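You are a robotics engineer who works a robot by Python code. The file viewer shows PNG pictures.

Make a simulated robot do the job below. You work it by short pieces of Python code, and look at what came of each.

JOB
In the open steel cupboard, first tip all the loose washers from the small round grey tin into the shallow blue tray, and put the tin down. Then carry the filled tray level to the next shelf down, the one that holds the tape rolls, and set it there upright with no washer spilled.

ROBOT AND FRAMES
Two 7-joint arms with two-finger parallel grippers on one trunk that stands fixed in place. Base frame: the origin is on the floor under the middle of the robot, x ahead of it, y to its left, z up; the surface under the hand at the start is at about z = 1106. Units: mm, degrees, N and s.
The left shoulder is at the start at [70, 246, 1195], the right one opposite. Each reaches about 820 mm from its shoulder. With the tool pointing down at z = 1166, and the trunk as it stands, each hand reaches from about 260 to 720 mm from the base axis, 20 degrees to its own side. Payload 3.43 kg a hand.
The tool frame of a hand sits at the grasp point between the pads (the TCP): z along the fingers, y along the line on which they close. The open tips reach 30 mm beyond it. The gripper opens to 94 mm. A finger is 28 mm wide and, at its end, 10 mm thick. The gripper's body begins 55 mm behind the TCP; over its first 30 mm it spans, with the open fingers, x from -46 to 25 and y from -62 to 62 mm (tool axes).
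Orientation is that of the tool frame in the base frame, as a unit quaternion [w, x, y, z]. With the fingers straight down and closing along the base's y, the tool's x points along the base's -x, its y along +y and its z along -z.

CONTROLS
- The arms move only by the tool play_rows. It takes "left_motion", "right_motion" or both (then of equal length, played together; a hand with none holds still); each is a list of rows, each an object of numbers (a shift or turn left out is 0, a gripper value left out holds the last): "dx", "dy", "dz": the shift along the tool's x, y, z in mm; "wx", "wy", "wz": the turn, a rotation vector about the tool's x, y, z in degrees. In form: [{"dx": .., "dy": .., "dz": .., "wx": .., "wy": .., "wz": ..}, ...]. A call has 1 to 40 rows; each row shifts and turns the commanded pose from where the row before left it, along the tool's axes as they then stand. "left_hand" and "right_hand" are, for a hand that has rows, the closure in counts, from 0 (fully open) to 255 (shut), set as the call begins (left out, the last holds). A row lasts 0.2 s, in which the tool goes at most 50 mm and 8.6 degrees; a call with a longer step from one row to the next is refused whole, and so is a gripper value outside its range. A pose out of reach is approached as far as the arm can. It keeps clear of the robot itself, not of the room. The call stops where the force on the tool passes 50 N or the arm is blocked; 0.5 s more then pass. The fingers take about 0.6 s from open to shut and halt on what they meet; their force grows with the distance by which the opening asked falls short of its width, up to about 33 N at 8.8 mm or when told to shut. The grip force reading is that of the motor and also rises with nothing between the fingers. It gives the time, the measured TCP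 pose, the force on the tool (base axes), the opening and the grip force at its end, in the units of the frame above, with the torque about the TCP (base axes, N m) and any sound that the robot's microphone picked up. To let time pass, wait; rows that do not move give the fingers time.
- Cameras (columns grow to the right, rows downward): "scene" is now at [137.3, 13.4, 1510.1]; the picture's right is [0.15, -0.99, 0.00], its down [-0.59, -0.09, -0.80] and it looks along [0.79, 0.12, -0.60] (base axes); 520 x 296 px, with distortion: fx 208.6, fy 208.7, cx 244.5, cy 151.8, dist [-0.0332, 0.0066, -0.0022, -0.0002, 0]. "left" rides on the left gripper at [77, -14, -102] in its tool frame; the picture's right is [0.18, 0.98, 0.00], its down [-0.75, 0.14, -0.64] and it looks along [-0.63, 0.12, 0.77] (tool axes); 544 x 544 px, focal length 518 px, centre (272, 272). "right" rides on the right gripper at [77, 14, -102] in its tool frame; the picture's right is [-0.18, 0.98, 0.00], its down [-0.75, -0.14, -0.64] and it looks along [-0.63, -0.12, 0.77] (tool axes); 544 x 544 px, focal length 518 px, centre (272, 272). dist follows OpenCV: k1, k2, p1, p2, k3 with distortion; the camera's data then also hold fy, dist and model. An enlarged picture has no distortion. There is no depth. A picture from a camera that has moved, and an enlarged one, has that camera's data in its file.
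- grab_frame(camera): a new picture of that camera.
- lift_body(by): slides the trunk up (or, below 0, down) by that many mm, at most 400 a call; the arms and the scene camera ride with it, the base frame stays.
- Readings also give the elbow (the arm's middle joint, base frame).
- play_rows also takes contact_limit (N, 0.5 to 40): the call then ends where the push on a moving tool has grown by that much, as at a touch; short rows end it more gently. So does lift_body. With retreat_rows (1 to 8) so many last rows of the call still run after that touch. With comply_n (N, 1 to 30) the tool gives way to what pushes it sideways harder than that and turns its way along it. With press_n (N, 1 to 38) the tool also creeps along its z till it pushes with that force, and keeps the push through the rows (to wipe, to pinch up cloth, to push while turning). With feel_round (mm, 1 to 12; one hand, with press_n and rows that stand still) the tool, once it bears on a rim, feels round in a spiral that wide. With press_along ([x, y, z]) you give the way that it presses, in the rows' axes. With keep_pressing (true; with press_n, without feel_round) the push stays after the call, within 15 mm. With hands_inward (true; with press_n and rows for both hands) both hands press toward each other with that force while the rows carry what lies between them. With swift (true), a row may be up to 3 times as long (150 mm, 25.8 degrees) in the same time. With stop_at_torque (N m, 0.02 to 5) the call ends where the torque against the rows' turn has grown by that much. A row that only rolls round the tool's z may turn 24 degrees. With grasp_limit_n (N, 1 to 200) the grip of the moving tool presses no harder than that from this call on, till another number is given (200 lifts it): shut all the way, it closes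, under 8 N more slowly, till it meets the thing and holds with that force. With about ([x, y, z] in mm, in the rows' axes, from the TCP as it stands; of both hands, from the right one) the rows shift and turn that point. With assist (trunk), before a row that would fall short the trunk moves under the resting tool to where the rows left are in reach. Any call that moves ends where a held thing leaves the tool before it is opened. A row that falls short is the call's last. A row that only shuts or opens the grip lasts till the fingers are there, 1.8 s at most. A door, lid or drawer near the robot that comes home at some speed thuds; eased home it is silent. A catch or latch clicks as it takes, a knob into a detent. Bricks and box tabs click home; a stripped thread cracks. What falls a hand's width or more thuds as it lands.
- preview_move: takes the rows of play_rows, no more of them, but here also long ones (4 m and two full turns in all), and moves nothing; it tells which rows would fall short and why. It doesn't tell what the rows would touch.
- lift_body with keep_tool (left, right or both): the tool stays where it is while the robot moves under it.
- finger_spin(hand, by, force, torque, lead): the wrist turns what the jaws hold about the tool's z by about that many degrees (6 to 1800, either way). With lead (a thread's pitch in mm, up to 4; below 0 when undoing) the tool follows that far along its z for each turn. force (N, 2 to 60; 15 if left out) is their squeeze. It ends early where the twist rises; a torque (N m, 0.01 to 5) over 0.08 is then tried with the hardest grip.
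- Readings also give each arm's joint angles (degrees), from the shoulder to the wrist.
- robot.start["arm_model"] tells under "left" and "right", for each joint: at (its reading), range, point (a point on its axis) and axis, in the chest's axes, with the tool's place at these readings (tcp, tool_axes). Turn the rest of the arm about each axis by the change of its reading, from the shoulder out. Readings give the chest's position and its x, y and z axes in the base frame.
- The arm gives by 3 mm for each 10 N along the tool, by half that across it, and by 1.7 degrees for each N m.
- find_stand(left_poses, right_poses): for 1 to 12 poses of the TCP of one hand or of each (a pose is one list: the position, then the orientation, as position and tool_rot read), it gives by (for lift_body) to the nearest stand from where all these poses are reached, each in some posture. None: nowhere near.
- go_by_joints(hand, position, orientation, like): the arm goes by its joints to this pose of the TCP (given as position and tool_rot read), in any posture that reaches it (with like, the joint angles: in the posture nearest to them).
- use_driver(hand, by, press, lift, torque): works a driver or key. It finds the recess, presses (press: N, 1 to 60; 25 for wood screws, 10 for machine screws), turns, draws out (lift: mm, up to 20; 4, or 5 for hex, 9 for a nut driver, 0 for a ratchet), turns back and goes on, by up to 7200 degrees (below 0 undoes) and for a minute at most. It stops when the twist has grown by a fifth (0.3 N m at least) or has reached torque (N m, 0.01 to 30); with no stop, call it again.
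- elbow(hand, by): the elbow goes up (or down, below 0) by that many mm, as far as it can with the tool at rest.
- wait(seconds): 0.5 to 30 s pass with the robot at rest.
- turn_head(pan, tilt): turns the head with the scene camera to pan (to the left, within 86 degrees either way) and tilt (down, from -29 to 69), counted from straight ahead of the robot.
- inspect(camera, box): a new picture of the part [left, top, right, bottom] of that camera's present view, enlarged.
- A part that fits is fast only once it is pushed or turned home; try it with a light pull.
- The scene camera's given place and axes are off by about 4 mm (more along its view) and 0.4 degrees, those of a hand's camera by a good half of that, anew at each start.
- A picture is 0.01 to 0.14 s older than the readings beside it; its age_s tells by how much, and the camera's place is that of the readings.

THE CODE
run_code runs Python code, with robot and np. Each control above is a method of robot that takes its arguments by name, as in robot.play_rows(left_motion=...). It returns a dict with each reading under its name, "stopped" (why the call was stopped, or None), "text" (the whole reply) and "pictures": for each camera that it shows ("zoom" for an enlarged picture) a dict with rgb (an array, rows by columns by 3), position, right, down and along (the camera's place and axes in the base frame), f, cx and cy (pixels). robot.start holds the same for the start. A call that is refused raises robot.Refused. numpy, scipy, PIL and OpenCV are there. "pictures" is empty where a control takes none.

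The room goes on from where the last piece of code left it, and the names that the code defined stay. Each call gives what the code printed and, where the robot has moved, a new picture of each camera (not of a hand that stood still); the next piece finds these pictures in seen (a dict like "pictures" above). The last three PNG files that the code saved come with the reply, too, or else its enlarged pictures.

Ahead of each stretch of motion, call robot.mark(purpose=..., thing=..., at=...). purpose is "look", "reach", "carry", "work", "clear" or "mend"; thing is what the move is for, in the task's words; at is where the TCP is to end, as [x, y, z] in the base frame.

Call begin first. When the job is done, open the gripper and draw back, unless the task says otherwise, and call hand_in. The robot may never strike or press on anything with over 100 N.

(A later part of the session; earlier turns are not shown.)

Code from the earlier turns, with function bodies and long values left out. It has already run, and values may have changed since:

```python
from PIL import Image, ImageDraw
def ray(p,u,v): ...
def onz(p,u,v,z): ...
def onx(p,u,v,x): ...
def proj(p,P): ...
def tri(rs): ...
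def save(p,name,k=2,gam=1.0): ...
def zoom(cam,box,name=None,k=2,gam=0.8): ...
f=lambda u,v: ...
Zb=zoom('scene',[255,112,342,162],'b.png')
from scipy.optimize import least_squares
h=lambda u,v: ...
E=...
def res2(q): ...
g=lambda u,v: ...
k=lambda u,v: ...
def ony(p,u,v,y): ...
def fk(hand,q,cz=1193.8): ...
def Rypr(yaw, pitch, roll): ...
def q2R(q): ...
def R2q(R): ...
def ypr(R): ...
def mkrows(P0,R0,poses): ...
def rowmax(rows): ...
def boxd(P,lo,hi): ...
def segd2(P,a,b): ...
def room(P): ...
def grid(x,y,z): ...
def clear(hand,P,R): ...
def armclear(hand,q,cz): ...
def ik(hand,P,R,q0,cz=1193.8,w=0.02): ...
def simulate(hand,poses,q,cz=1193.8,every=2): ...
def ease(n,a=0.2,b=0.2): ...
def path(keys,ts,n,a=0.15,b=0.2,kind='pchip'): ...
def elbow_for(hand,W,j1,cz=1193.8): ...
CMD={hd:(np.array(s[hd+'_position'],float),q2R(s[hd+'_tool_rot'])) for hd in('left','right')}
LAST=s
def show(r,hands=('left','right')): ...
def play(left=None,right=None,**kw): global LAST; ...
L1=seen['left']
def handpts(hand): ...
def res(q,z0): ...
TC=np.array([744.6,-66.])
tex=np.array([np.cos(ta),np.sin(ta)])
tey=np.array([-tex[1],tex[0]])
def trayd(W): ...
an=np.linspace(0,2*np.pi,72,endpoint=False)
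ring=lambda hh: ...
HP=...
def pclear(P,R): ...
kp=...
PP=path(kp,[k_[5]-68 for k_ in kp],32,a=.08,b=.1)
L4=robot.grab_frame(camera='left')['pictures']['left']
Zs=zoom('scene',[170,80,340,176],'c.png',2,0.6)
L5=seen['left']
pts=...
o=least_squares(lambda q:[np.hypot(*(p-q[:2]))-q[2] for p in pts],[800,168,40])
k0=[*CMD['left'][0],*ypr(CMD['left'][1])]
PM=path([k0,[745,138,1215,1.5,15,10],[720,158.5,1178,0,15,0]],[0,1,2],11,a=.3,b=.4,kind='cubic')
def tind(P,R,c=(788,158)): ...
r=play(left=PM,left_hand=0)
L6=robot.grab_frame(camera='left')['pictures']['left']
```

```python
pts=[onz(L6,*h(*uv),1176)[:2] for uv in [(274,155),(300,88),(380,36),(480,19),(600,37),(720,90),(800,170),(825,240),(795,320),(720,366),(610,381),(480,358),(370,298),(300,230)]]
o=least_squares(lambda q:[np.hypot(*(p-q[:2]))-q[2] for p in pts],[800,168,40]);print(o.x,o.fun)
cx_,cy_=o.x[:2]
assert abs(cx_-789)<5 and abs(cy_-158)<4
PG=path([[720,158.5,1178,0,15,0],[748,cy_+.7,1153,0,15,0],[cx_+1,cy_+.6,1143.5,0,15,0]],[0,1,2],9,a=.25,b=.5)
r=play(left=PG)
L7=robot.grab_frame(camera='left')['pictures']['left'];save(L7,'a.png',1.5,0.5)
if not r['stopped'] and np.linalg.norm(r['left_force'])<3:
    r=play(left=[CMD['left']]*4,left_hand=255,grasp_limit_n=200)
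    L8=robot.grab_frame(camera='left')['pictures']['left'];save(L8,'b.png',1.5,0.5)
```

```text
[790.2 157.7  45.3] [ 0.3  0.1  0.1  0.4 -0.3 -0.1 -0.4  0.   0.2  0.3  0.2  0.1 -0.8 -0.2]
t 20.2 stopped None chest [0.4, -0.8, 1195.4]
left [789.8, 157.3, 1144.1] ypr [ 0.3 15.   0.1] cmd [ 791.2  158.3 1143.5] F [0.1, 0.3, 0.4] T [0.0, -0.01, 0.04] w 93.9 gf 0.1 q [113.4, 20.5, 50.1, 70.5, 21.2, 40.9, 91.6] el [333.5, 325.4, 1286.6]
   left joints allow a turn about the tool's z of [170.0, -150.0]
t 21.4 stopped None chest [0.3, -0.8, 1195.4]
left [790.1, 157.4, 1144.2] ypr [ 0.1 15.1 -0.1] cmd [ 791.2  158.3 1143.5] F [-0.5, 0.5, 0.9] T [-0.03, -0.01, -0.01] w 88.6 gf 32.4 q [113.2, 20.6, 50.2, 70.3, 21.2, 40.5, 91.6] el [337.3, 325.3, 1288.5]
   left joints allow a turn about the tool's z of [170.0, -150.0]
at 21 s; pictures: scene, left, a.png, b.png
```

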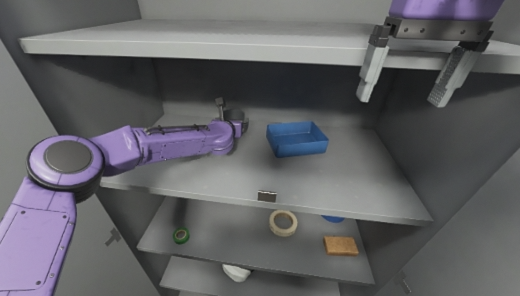

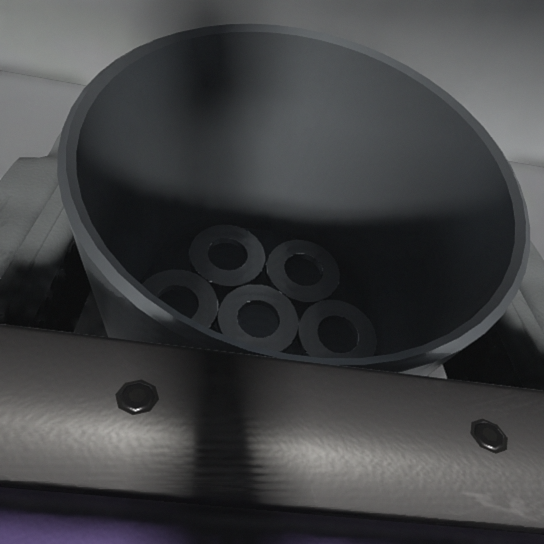

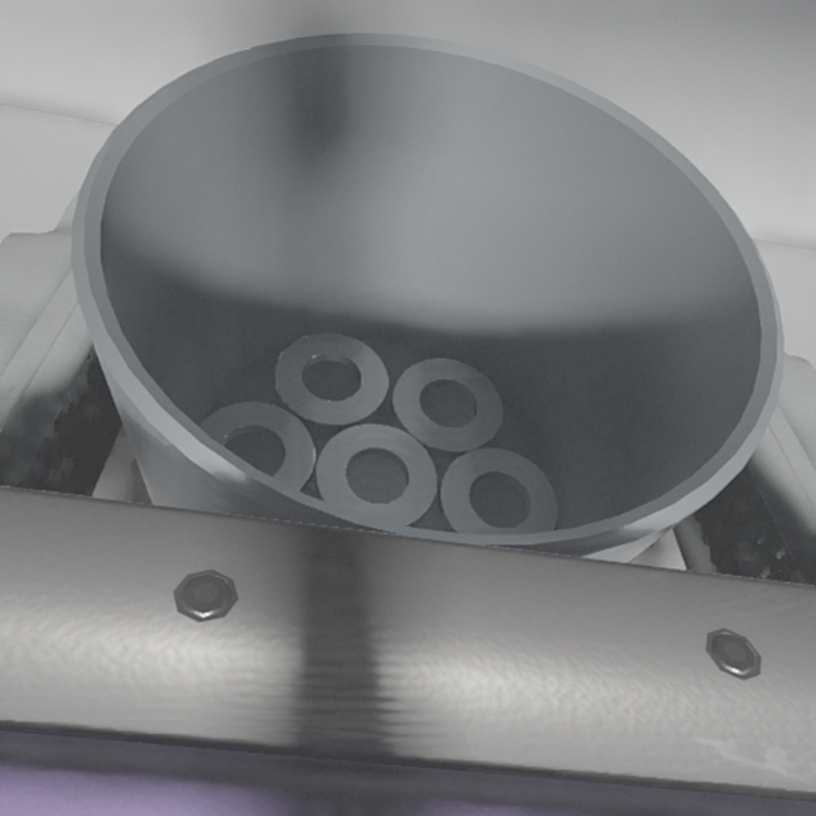

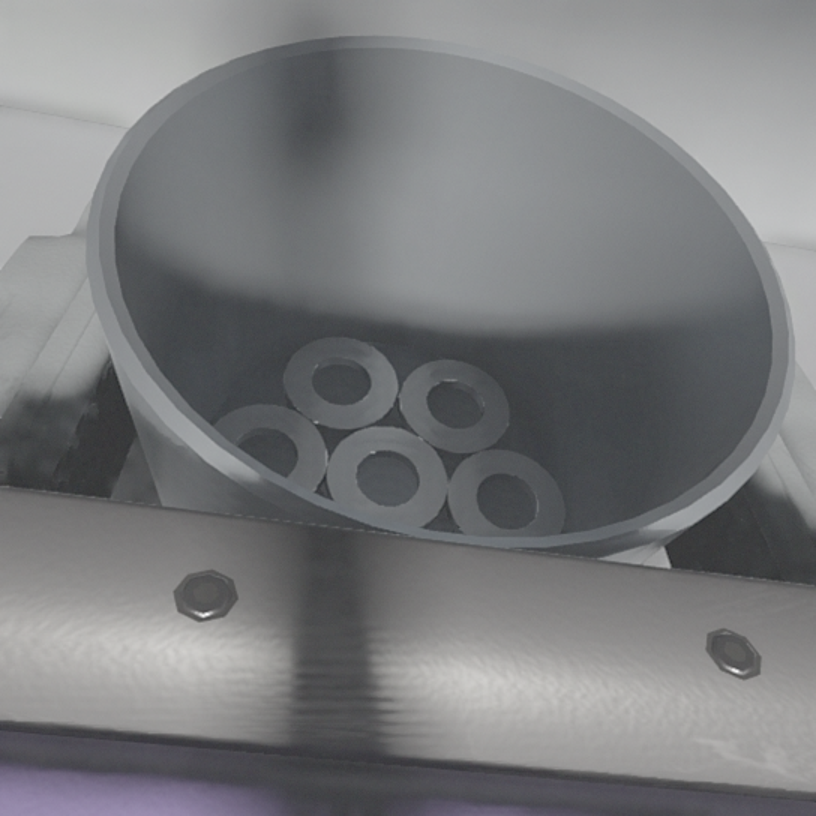

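```python
TG=(np.array(r['left_position']),q2R(r['left_tool_rot']));CG=CMD['left']
robot.mark(purpose='carry',thing='small round grey tin',at=[758,0,1225])
k0=[*CG[0],0,15,0];k1=list(k0);k1[2]+=14
PU=path([k0,k1],[0,1],5,a=.4,b=.4)
r=play(left=PU+[PU[-1]]*2,contact_limit=12)
L9=robot.grab_frame(camera='left')['pictures']['left'];save(L9,'b.png',1.5,0.5)
```

```text
t 23.1 stopped None chest [0.7, -0.7, 1195.4]
left [790.9, 158.6, 1158.1] ypr [ 0.  15.1  0. ] cmd [ 791.2  158.3 1157.5] F [0.0, -0.7, -1.5] T [-0.02, 0.03, 0.0] w 88.6 gf 32.7 q [114.9, 20.7, 50.2, 70.6, 23.7, 40.3, 89.6] el [331.2, 326.3, 1295.4]
   left joints allow a turn about the tool's z of [170.0, -150.0]
at 23 s; pictures: scene, left, b.png
```

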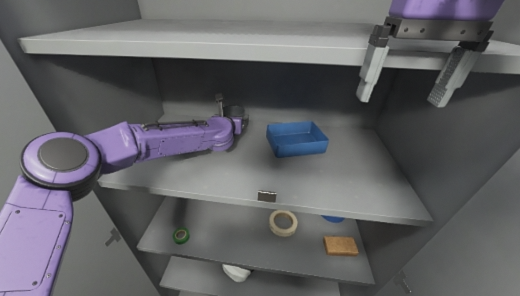

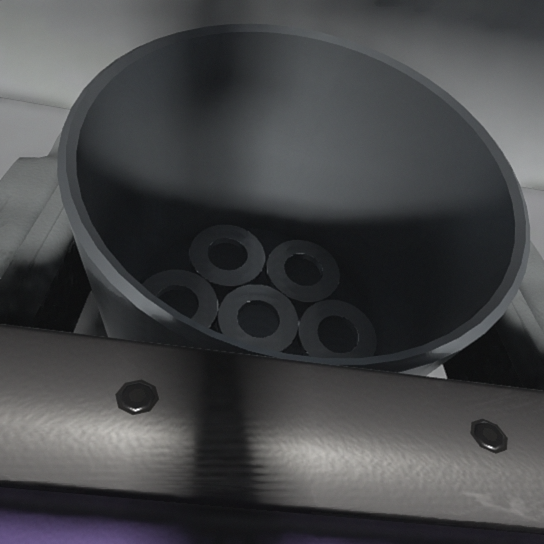

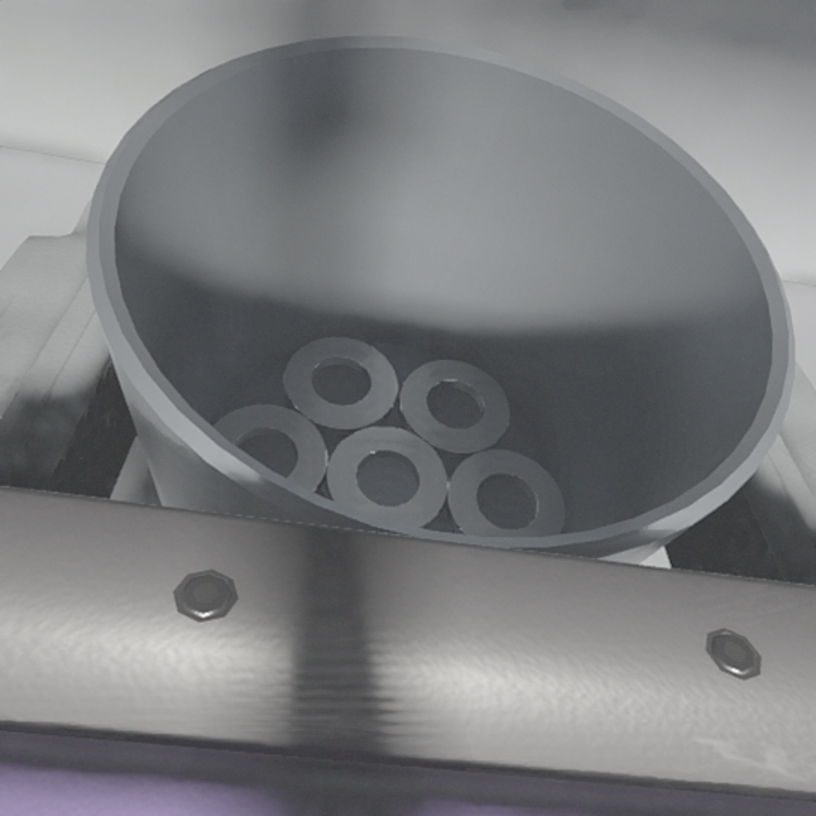

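```python
ring=lambda hh:np.c_[790+(40.6+4.8*hh/70)*np.cos(an),TG[0][1]+(40.6+4.8*hh/70)*np.sin(an),np.full(72,1106+hh)]
RIM=(ring(70)-TG[0])@TG[1];TIN=(np.vstack([ring(hh) for hh in range(0,71,10)])-TG[0])@TG[1];AX=TG[1].T@[0,0,1]
kc=[k1,[789,148,1184,0.5,15,0],[781,108,1215,3,15,10],[768,48,1229,7,15,40],[758,0,1225,9,15,68]]
PC=path(kc,[0,.6,1.5,2.6,3.5],24,a=.2,b=.2)
print([min(pclear(*p)) for p in PC],rowmax(mkrows(*CMD['left'],PC)))
r=play(left=PC[:11])
```

```text
[11, 14, 18, 24, 32, 39, 46, 45, 41, 38, 35, 33, 30, 27, 24, 22, 19, 17, 16, 15, 14, 14, 14, 14] (np.float64(11.3), np.float64(5.5))
t 25.9 stopped None chest [0.3, 0.7, 1196.3]
left [779.5, 104.7, 1216.6] ypr [ 3.1 15.1 11.1] cmd [ 780.3  104.6 1216.3] F [0.1, 0.5, -1.6] T [-0.02, 0.0, 0.0] w 88.6 gf 32.9 q [122.6, 10.4, 46.6, 67.2, 38.8, 45.5, 72.8] el [325.5, 278.9, 1335.0]
   left joints allow a turn about the tool's z of [160.0, -160.0]
at 26 s; pictures: scene, left
```

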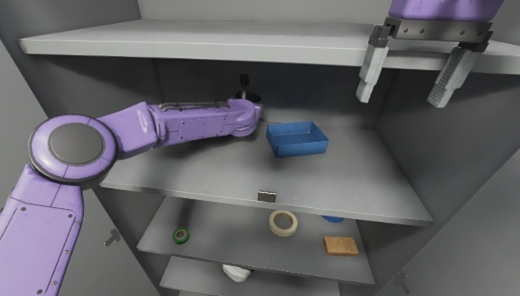

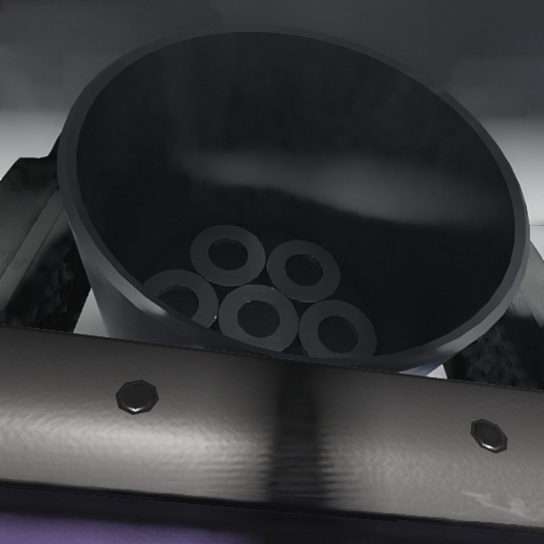

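```python
r=play(left=PC[11:])
L10=robot.grab_frame(camera='left')['pictures']['left'];save(L10,'b.png',1.5,0.5)
def overlay(p,W,name,k=2,gam=.7,col='red'):
    im=save(p,name,k,gam);d=ImageDraw.Draw(im)
    for u,v in proj(p,W)*k: d.ellipse([u-1.5,v-1.5,u+1.5,v+1.5],fill=col)
    im.save(name)
Zs=zoom('scene',[220,75,360,165]);overlay(Zs,np.array(r['left_position'])+RIM@q2R(r['left_tool_rot']).T,'a.png')
R1=robot.grab_frame(camera='right')['pictures']['right'];save(R1,'c.png',1.2,0.7)
```

```text
t 28.9 stopped None chest [0.4, 0.5, 1196.3]
left [756.7, -0.9, 1224.9] ypr [ 9.  15.2 67.8] cmd [ 758.   -0. 1225.] F [0.3, 1.0, -2.3] T [-0.01, 0.03, -0.01] w 88.6 gf 32.7 q [124.8, -11.7, 38.3, 54.6, 56.8, 54.3, 14.3] el [312.1, 171.9, 1338.1]
   left joints allow a turn about the tool's z of [120.0, -210.0]
at 29 s; pictures: scene, left, b.png, a.png, c.png
```

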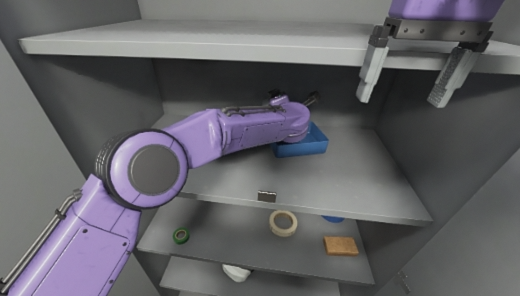

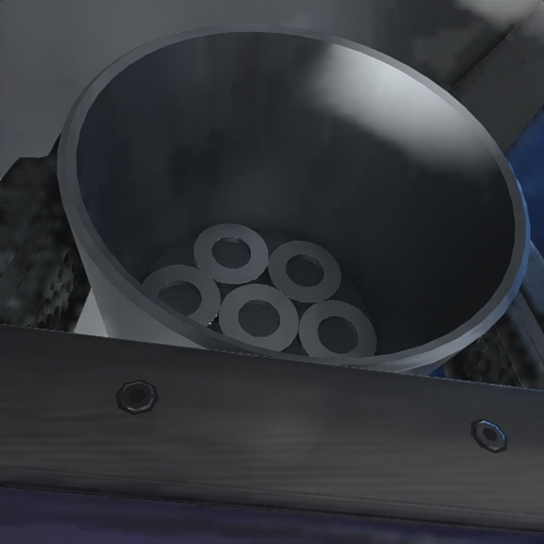

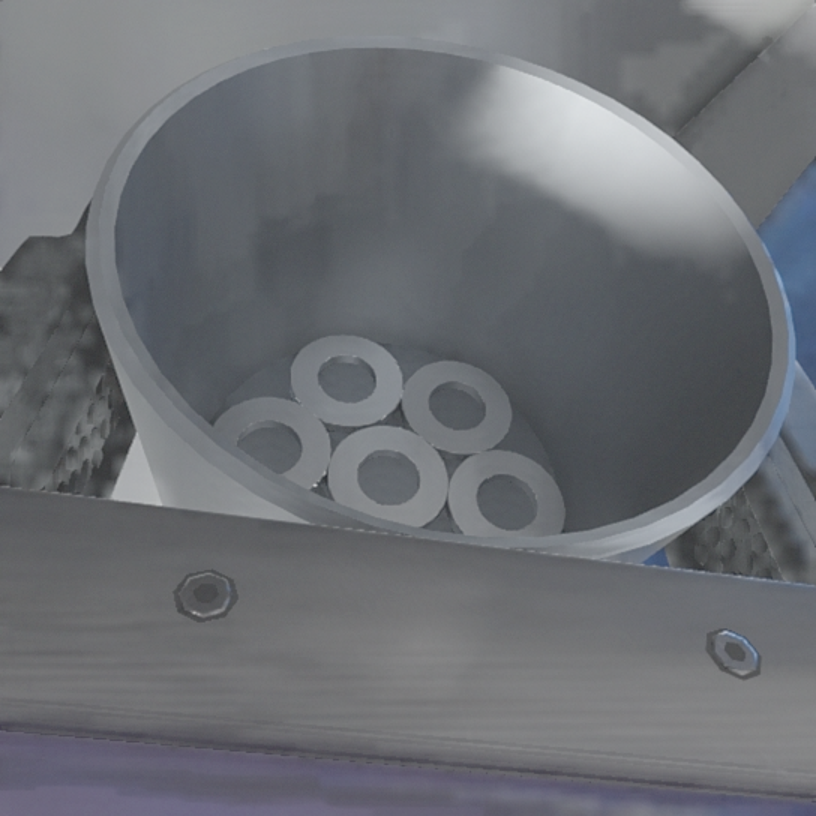

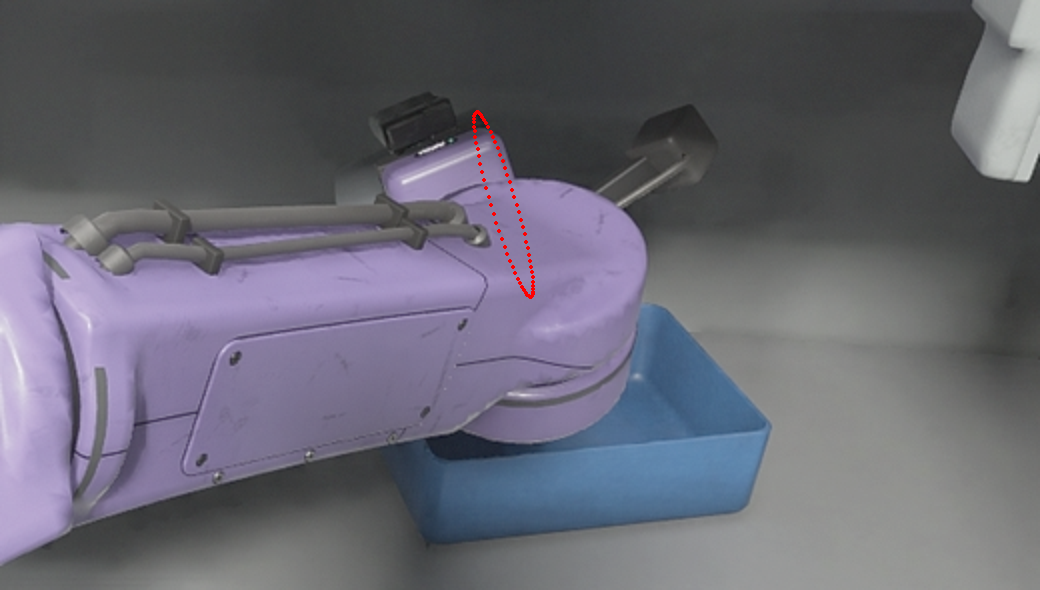

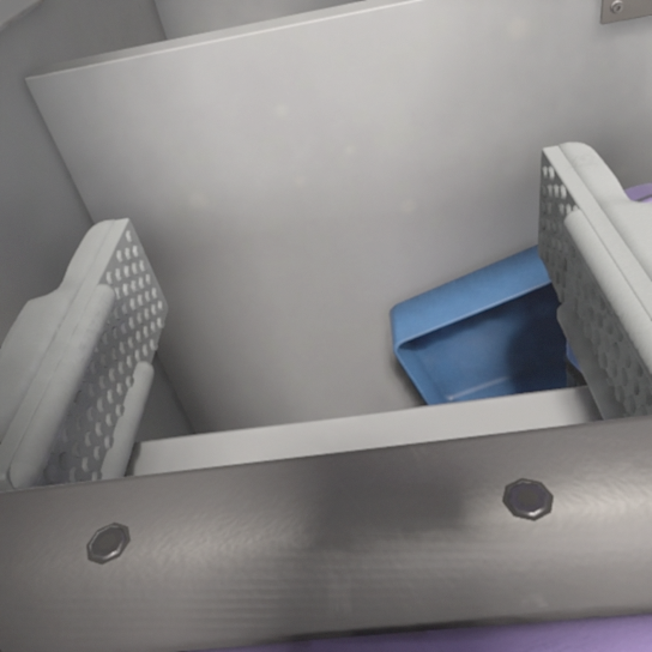

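```python
print([pclear(*p) for p in PP[::4]+PP[-1:]])
robot.mark(purpose='work',thing='tip the washers from the grey tin into the blue tray',at=kp[-1][:3])
r=play(left=PP,contact_limit=8)
L11=robot.grab_frame(camera='left')['pictures']['left'];save(L11,'b.png',1.5,0.5)
Zs=zoom('scene',[220,75,360,165],'a.png')
R1=zoom('right',[300,150,520,370],'c.png',1.5,0.6)
```

```text
[[19, 14, 117], [17, 14, 101], [17, 11, 81], [20, 10, 65], [22, 11, 52], [22, 11, 42], [22, 12, 35], [24, 12, 32], [24, 13, 32]]
t 35.8 stopped None chest [0.3, -0.5, 1194.3]
left [753.7, -53.1, 1206.1] ypr [  9.2  15.1 142.8] cmd [ 755.  -52. 1205.] F [-0.2, -1.1, -1.0] T [0.03, 0.01, -0.01] w 88.6 gf 32.8 q [116.8, -19.3, 41.6, 41.9, 55.0, 58.9, -66.2] el [318.1, 131.2, 1295.3]
   left joints allow a turn about the tool's z of [50.0, -270.0]
at 36 s; pictures: scene, left, b.png, a.png, c.png
```

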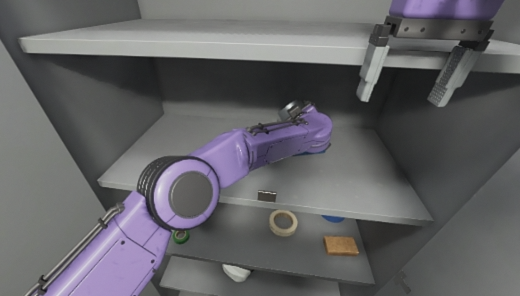

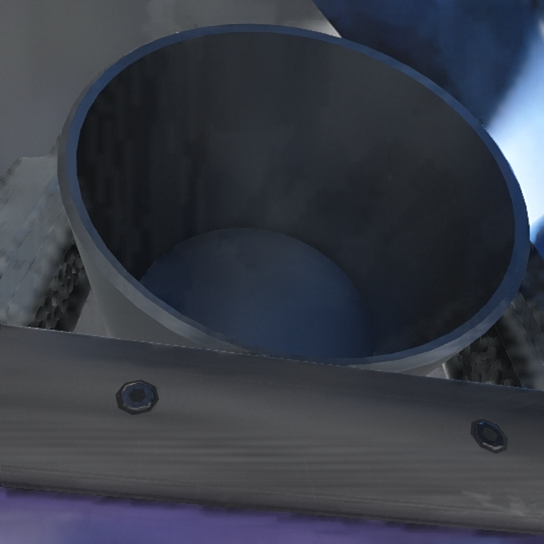

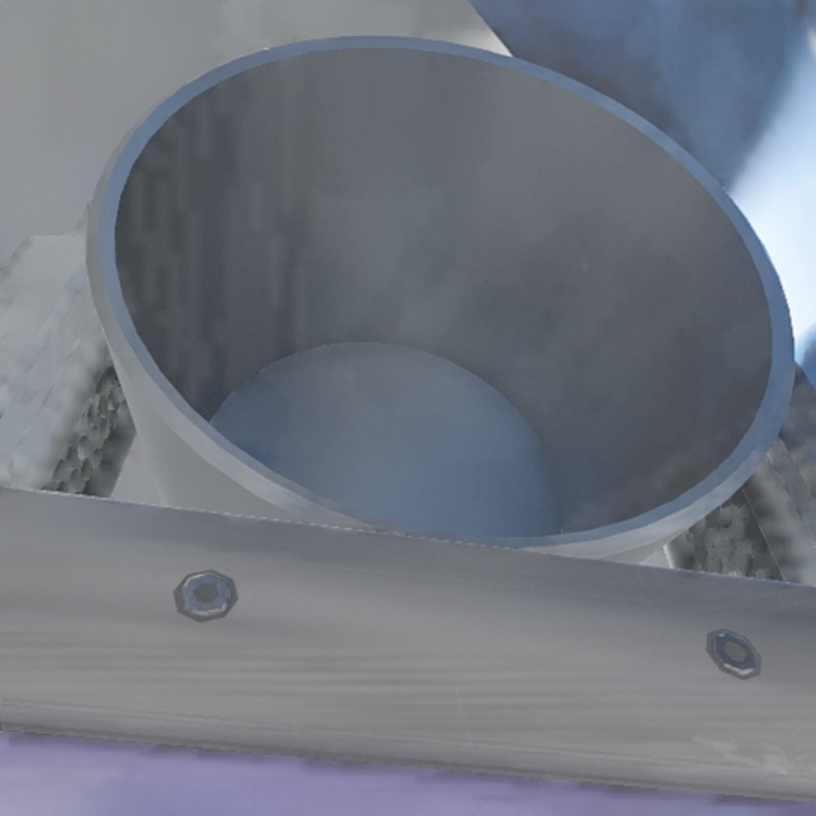

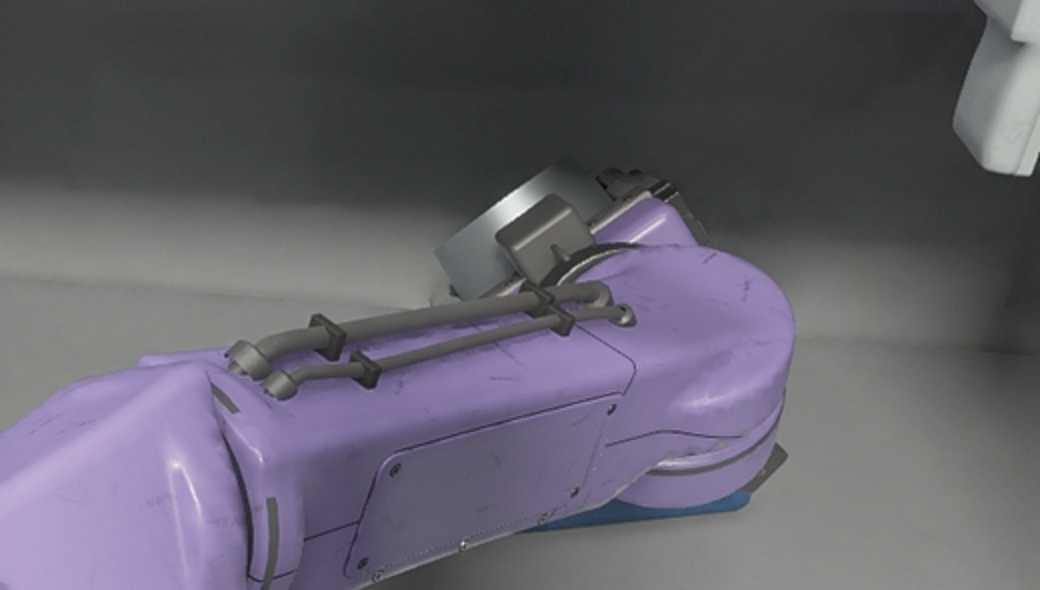

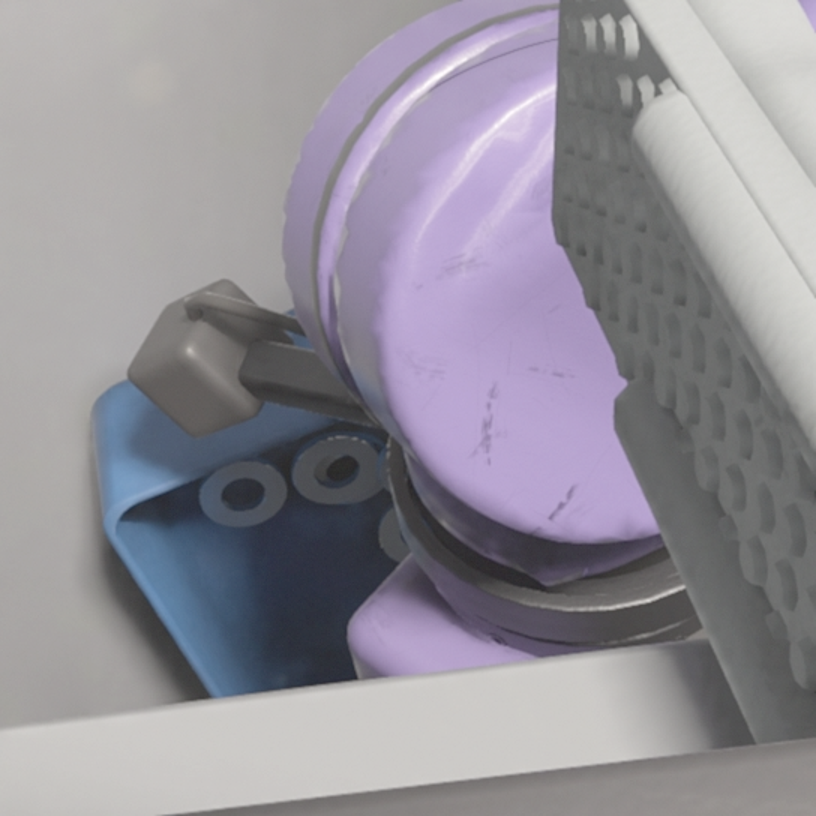

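```python
kb=[kp[-1],[760,-18,1226,8.5,15,104],[768,40,1234,6,15,55],[788,128,1206,2,15,12],[800,166.5,1153,0,15,0]]
PB=path(kb,[0,1,2.1,3.2,4],26,a=.15,b=.25)
print([min(pclear(*p)) for p in PB],rowmax(mkrows(*CMD['left'],PB)))
assert rowmax(mkrows(*CMD['left'],PB))[1]<9.5
if rowmax(mkrows(*CMD['left'],PB))[1]>8.5: PB=path(kb,[0,1,2.1,3.2,4],29,a=.15,b=.25)
robot.mark(purpose='carry',thing='small round grey tin',at=[800,166.5,1143.5])
r=play(left=PB)
Zs=zoom('scene',[255,112,342,162],'a.png')
R1=zoom('right',[300,150,520,370],'c.png',1.5,0.6)
```

```text
[13, 13, 14, 16, 19, 20, 19, 17, 16, 16, 17, 19, 21, 23, 24, 26, 31, 38, 45, 41, 32, 23, 16, 10, 7, 6] (np.float64(18.3), np.float64(8.7))
t 42.1 stopped None chest [0.2, -0.4, 1194.3]
left [800.6, 165.4, 1154.3] ypr [-0.2 15.   0.1] cmd [ 800.   166.5 1153. ] F [0.2, -0.4, -1.0] T [-0.02, -0.01, -0.02] w 88.6 gf 32.3 q [103.7, 25.6, 68.4, 67.3, 18.9, 43.6, 74.2] el [338.7, 347.9, 1248.2]
   left joints allow a turn about the tool's z of [240.0, -150.0]
at 42 s; pictures: scene, left, a.png, c.png
```

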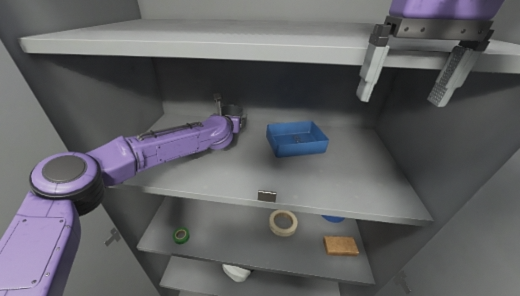

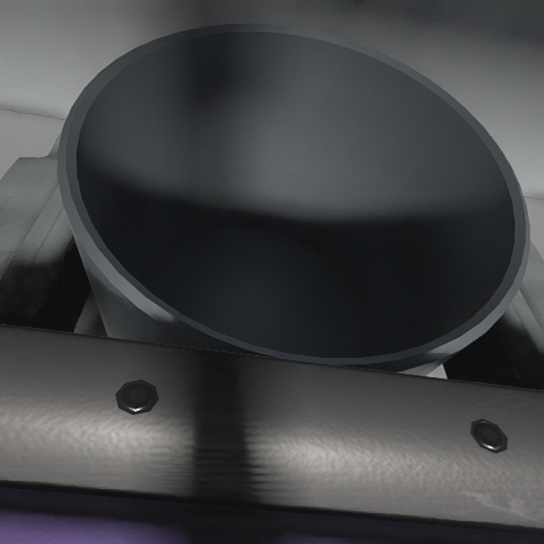

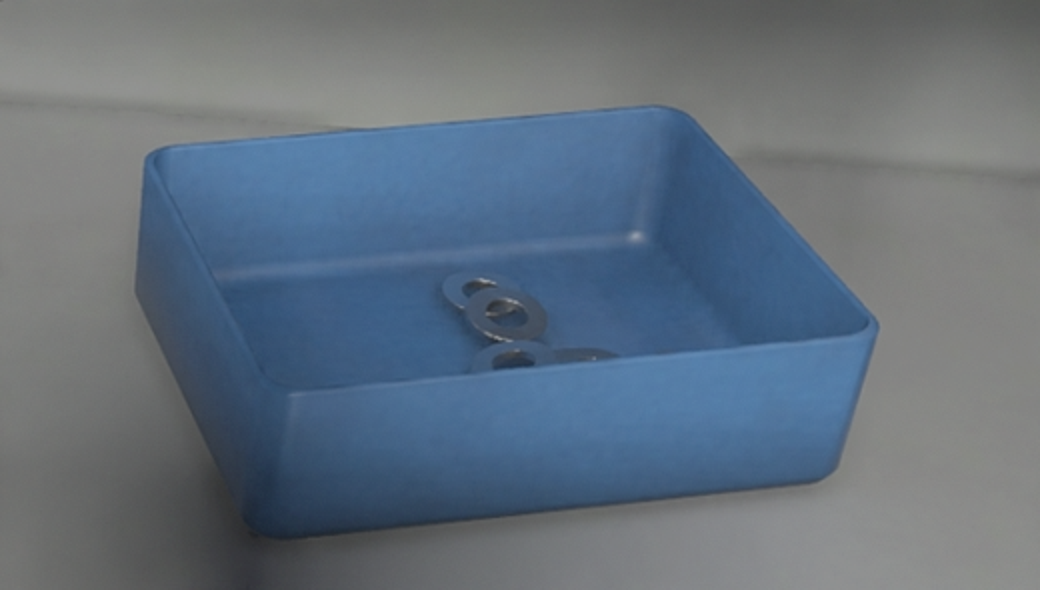

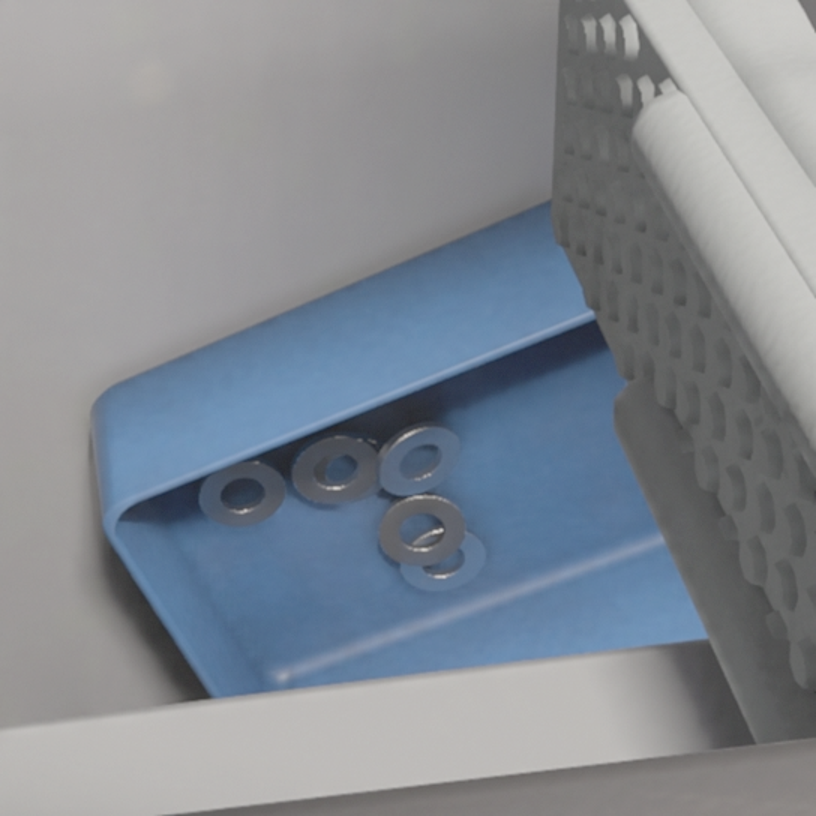

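```python
PD=path([kb[-1],[800,166.8,1142.3,0,15,0]],[0,1],5,a=.2,b=.6)
r=play(left=PD+[PD[-1]]*2,contact_limit=3)
```

```text
t 44.2 stopped stopped in row 7 (left hand): the force on the tool changed by as much as was asked; the commanded pose now lies on the row's line, as far along as the tool got chest [-0.1, -0.4, 1194.2]
left [799.4, 165.5, 1145.1] ypr [ 0. 15.  0.] cmd [ 799.4  165.5 1145.1] F [0.6, 0.1, 1.2] T [-0.05, 0.01, 0.05] w 88.6 gf 33.5 q [102.7, 25.8, 68.3, 67.7, 17.1, 43.6, 75.8] el [337.1, 348.4, 1243.4]
   left joints allow a turn about the tool's z of [230.0, -150.0]
   stopped in row 7 (left hand) the force on the tool changed by as much as was asked; the commanded pose now lies on the row's line, as far along as the tool got
at 44 s; pictures: scene, left
```

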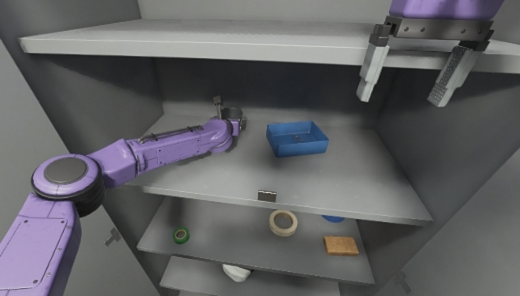

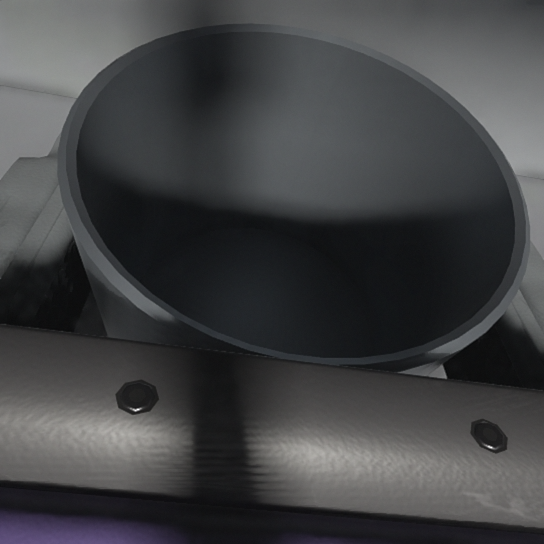

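```python
k0=[800,166.7,1144.5,0,15,0];CMD['left']=(np.array(k0[:3],float),Rypr(*k0[3:]))
kx=[k0,[774,166.5,1162,0,25,0],[746,165,1207,1,39,0]]
PX=path(kx,[0,1,2.3],9,a=.3,b=.3,kind='cubic')
robot.mark(purpose='clear',thing='small round grey tin',at=kx[-1][:3])
r=play(left=[CMD['left']]*3+PX,left_hand=0)
L12=robot.grab_frame(camera='left')['pictures']['left']
overlay(L12,np.c_[799.5+38*np.cos(an),165.6+38*np.sin(an),np.full(72,1110)],'a.png',1.8,0.5)
```

```text
t 47.0 stopped None chest [0.1, -0.3, 1194.3]
left [745.4, 164.1, 1205.6] ypr [ 0.7 38.9 -0.2] cmd [ 746.  165. 1207.] F [-0.5, 0.3, -1.5] T [0.01, -0.02, 0.01] w 93.7 gf 0.2 q [116.8, 25.8, 68.4, 68.3, 61.3, 62.4, 34.6] el [316.8, 347.0, 1309.0]
   left joints allow a turn about the tool's z of [210.0, -170.0]
at 47 s; pictures: scene, left, a.png
```

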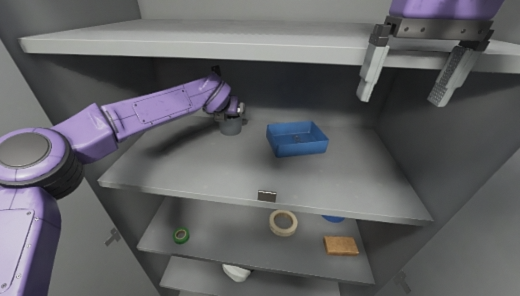

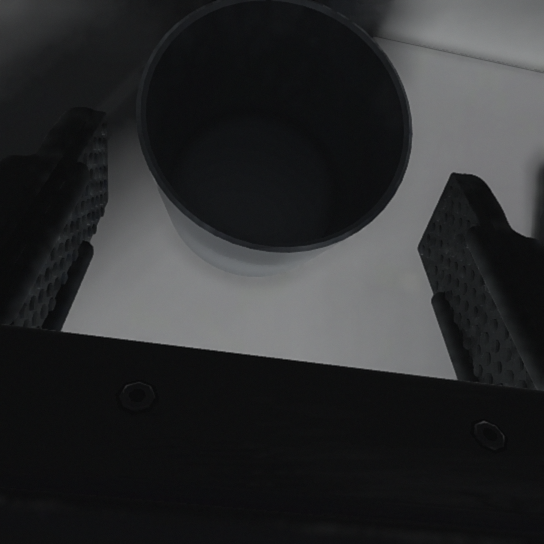

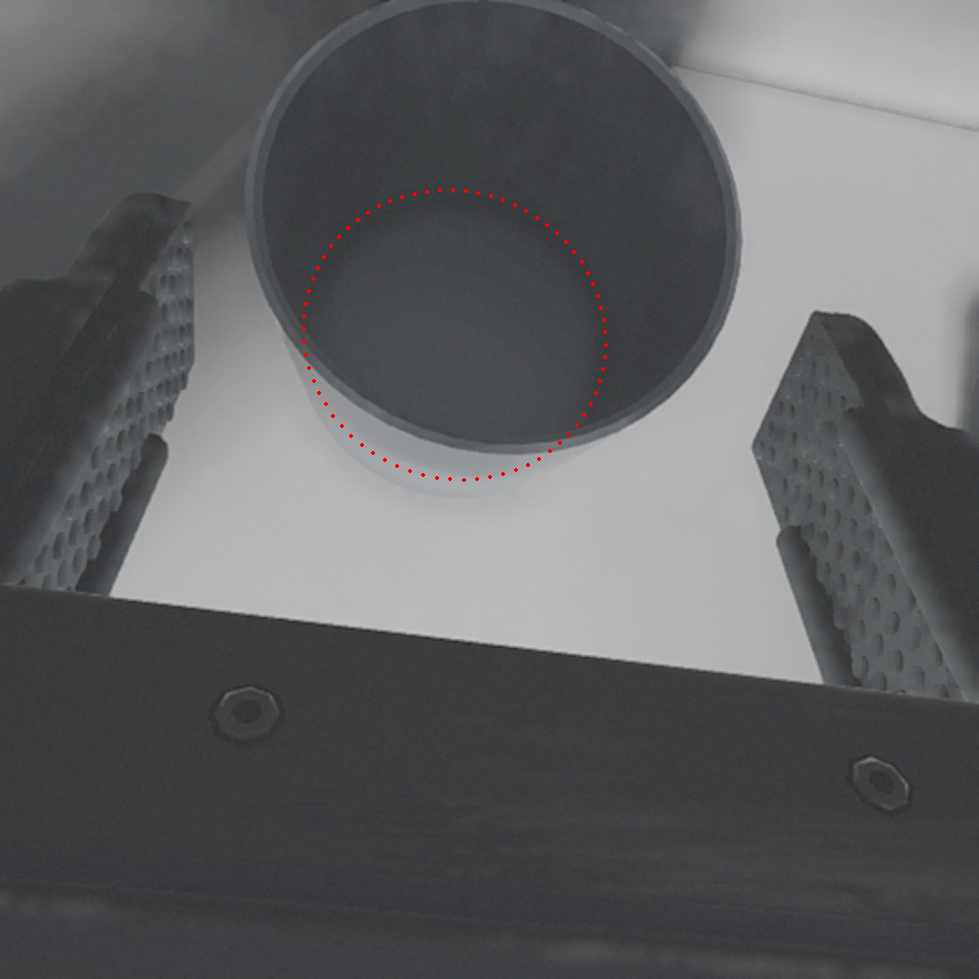

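```python
G=TC+83.5*tey-7*tex;print(G)
pre=G-12*tex
kr=[kx[-1],[722,140,1217,4,41,0],[703,70,1214,12,44,0],[*pre,1198,18.7,45,0]]
PR=path(kr,[0,.7,1.7,2.7],12,a=.25,b=.3,kind='cubic')
print([tind(*p,c=(799.5,165.6)) for p in PR],[clear('left',*p) for p in PR])
kg=[*G,1146,18.7,45,0]
kt=[kg,[700,10,1190,17,45,0],[560,20,1202,5,45,0],[420,30,1195,-8,45,0],[382,30,1120,-12,45,0],[382,60,960,-12,45,0],[420,140,860,-8,45,0],[520,200,830,-2,45,0],[572,210,810,0,45,0]]
PT=path(kt,[0,.6,2,3.4,4.3,5.9,7.2,8.4,9],30)
q=simulate('left',PR[3::4]+[(np.array(kg[:3]),Rypr(*kg[3:]))]+PT,LAST['left_joint angles'])
print(robot.preview_move(left_motion=mkrows(*CMD['left'],PR[3::4]+[(np.array(kg[:3]),Rypr(*kg[3:]))]+PT))['text'])
```

```text
[711.2  10.8]
[22, 23, 27, 31, 35, 40, 48, 58, 70, 78, 84, 86] [('up', 42), ('up', 38), ('up', 33), ('up', 27), ('up', 24), ('up', 23), ('up', 24), ('up', 27), ('up', 31), ('up', 35), ('up', 37), ('up', 38)]
0 [ 720.  136. 1218.] [121.  23.  67.  71.  60.  70.  39.] el [ 315.  334. 1326.] 0.0 ('up', 27) ('up', 34)
2 [ 700.    7. 1198.] [118.  -5.  65.  49.  61.  87.  48.] el [ 329.  195. 1317.] 0.0 ('up', 38) ('up', 43)
4 [ 711.   11. 1150.] [113.  -4.  63.  50.  59.  83.  52.] el [ 339.  198. 1295.] 0.0 ('mid', 13) ('up', 79)
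6 [ 706.   10. 1179.] [116.  -4.  64.  50.  60.  84.  49.] el [ 334.  199. 1308.] 0.0 ('mid', 41) ('up', 58)
8 [ 674.   11. 1196.] [121.   3.  66.  64.  60.  85.  52.] el [ 325.  233. 1335.] 0.0 ('up', 40) ('up', 39)
10 [ 589.   18. 1202.] [129.  15.  68.  92.  58.  86.  59.] el [ 299.  295. 1367.] 0.0 ('up', 37) ('up', 43)
12 [ 509.   24. 1201.] [135.  24.  71. 111.  57.  87.  63.] el [ 274.  340. 1380.] 0.0 ('catch', 36) ('up', 86)
14 [ 435.   30. 1197.] [138.  31.  75. 127.  59.  87.  65.] el [ 251.  373. 1384.] 0.0 ('catch', 49) ('Ld', 101)
16 [ 391.   30. 1160.] [137.  33.  76. 137.  55.  86.  72.] el [ 252.  381. 1377.] 0.0 ('mid', 62) ('Ld', 93)
18 [ 382.   32. 1087.] [131.  29.  68. 142.  41.  84.  84.] el [ 279.  365. 1359.] 0.0 ('mid', 54) ('Ld', 102)
20 [ 382.   45. 1011.] [123.  25.  56. 143.  23.  83.  94.] el [ 307.  348. 1329.] 0.7 ('catch', 87) ('Ld', 111)
22 [383.  68. 943.] [115.  23.  45. 142.   6.  84. 102.] el [ 327.  342. 1292.] 0.0 ('mid', 81) ('Ld', 111)
24 [404. 115. 881.] [109.  28.  34. 136.  -7.  79. 107.] el [ 329.  366. 1255.] 0.0 ('mid', 78) ('Ld', 88)
26 [442. 160. 849.] [106.  33.  30. 129. -10.  71. 109.] el [ 318.  394. 1239.] 0.0 ('low', 65) ('Ld', 64)
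28 [506. 195. 834.] [105.  36.  31. 117.  -4.  59. 110.] el [ 313.  403. 1231.] 0.0 ('low', 47) ('Ld', 56)
30 [548. 207. 820.] [101.  34.  33. 107.   0.  53. 111.] el [ 320.  394. 1218.] 0.0 ('low', 32) ('mid', 39)
32 [569. 210. 811.] [ 99.  32.  34. 101.   3.  50. 111.] el [ 325.  386. 1209.] 0.0 ('low', 24) ('mid', 27)
33 [572. 210. 810.] [ 99.  32.  34. 101.   3.  50. 111.] el [ 326.  385. 1208.] 0.0 ('low', 23) ('mid', 26)
every row is in reach
at 47 s; pictures: scene
```

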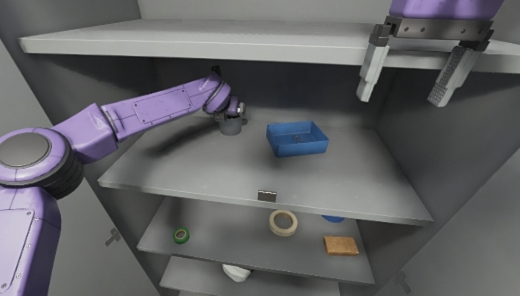

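```python
robot.mark(purpose='reach',thing='shallow blue tray',at=kg[:3])
r=play(left=PR)
L13=robot.grab_frame(camera='left')['pictures']['left']
def trayrim(c,yaw,z,D=64,W=85):
    a=np.radians(yaw);ex=np.array([np.cos(a),np.sin(a),0]);ey=np.array([-ex[1],ex[0],0]);c=np.r_[c,z];t=np.linspace(-1,1,21)[:,None]
    return np.vstack([c+ex*D+t*ey*W,c-ex*D+t*ey*W,c+ey*W+t*ex*D,c-ey*W+t*ex*D])
overlay(L13,trayrim(TC,18.7,1153.6),'a.png',2,0.55)
```

```text
t 49.8 stopped None chest [0.1, -0.6, 1194.3]
left [697.6, 6.9, 1196.1] ypr [18.5 45.2 -0.1] cmd [ 699.8    7.  1198. ] F [-0.6, 0.0, -1.2] T [-0.04, 0.0, 0.01] w 93.7 gf 0.1 q [117.7, -4.6, 64.9, 49.6, 60.5, 86.7, 47.9] el [328.8, 195.3, 1317.1]
   left joints allow a turn about the tool's z of [220.0, -130.0]
at 50 s; pictures: scene, left, a.png
```

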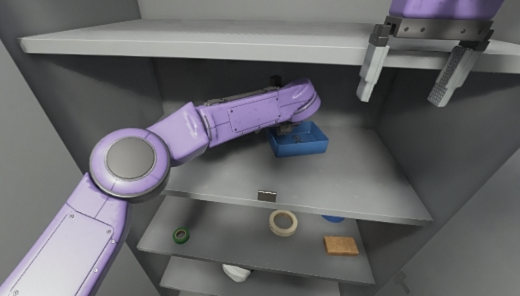

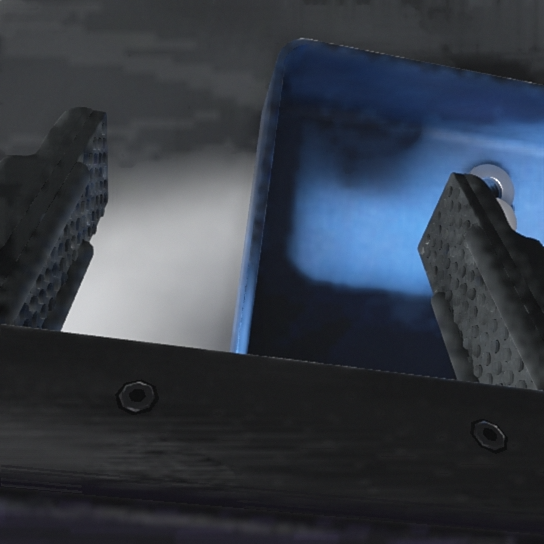

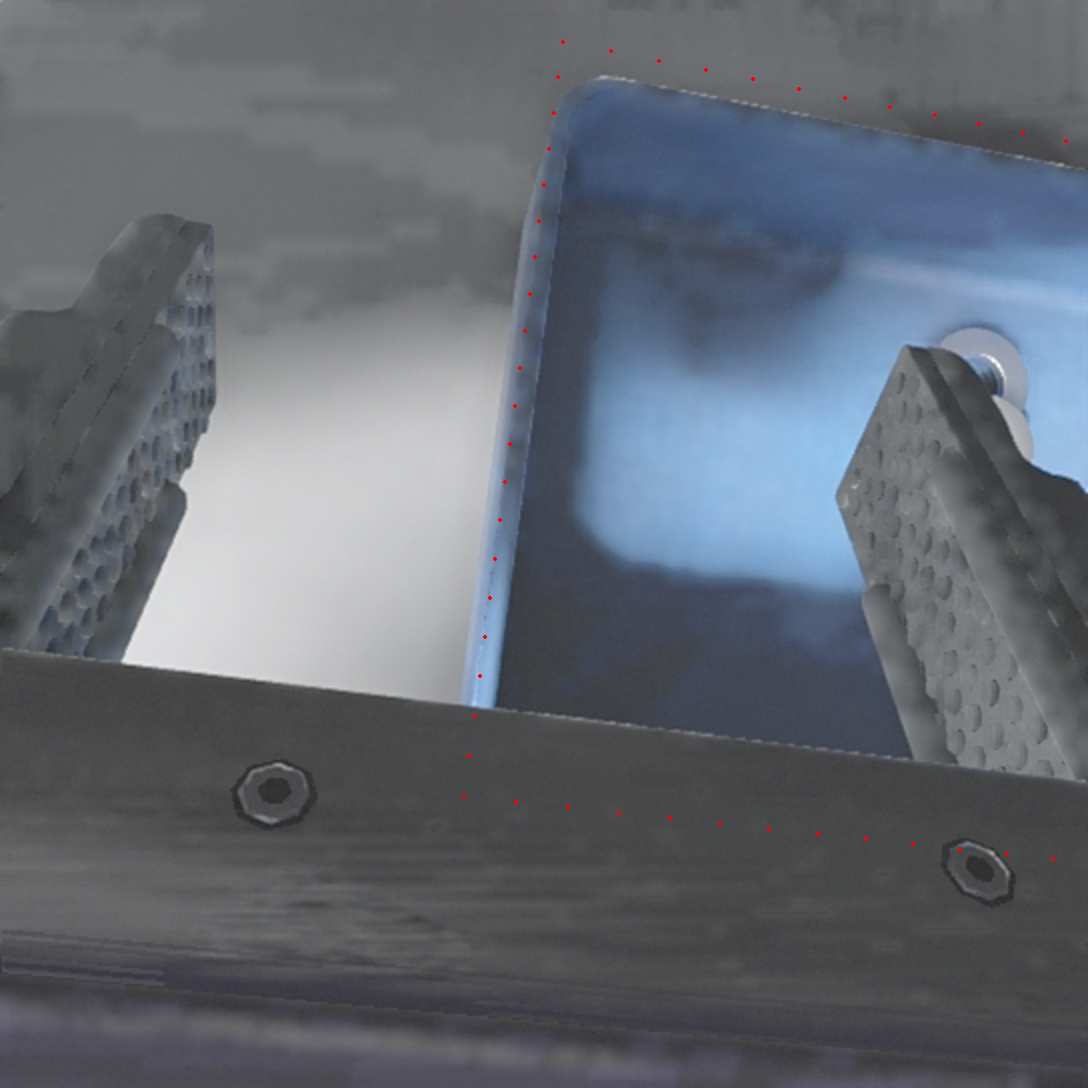

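```python
E2=E+[(L13,[(610,75),(850,121),(1080,167)],'b',1),(L13,[(548,150),(508,430),(472,700)],'l',1),
 (L1,[(2*296,2*320),(2*318,2*254)],'f',0)]
E2=E2[:-1]
def res3(q):
    x,y,a,D,W,H,sx,sy=q
    ex=np.array([np.cos(np.radians(a)),np.sin(np.radians(a))]);ey=np.array([-ex[1],ex[0]])
    e=[]
    for p,pts,sd,t in E2:
        for uv in pts:
            P=onz(p,*h(*uv),1106+H*t)[:2]-[x,y]-(np.array([sx,sy]) if p is Zb else 0)
            e.append({'f':-P@ex-D/2,'b':P@ex-D/2,'l':P@ey-W/2,'r':-P@ey-W/2}[sd]*(3 if p is L13 else 1))
    return e+[.2*sx,.2*sy]
o3=least_squares(res3,[744,-66,18,128,170,47,0,0]);print(o3.x,o3.fun)
a=onz(L13,*h(557,150),1154);b=onz(L13,*h(484,700),1154);print(a,b,np.degrees(np.arctan2(*(a-b)[1::-1])))
```

```text
[741.5 -65.9  18.7 123.8 169.2  49.5  -0.6  -0.4] [ 2.   1.9  1.9  0.4  0.9  0.9  2.8  2.7  2.5  0.   0.8 -0.1  1.5  1.
  0.7 -1.  -0.8 -0.8 -2.7 -2.4 -2.9 -0.5  0.3  0.4 -0.9  0.2 -0.9 -0.5
 -1.2 -1.3  0.4  0.7 -0.1 -0.1]
[ 760.    27.5 1154. ] [ 671.8   -2.1 1154. ] 18.561347228050984
at 50 s; pictures: none, as the robot has not moved
```

```python
TC=np.array([741.5,-66.])
kg=[711.2,10.8,1148.6,18.8,45,0]
PD=path([kr[-1],kg],[0,1],7,a=.3,b=.6)
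r=play(left=PD,left_hand=185)
if not r['stopped'] and np.linalg.norm(r['left_force'])<4:
    L14=robot.grab_frame(camera='left')['pictures']['left'];save(L14,'a.png',1.5,0.55)
```

```text
t 51.5 stopped None chest [0.1, -0.5, 1194.3]
left [710.5, 10.7, 1146.5] ypr [18.7 45.2  0. ] cmd [ 711.2   10.8 1148.6] F [-1.1, -0.1, 0.7] T [0.02, -0.03, -0.04] w 26.1 gf 0.0 q [112.9, -4.1, 63.6, 50.5, 58.3, 82.4, 52.5] el [339.6, 199.9, 1297.6]
   left joints allow a turn about the tool's z of [220.0, -130.0]
at 51 s; pictures: scene, left, a.png
```

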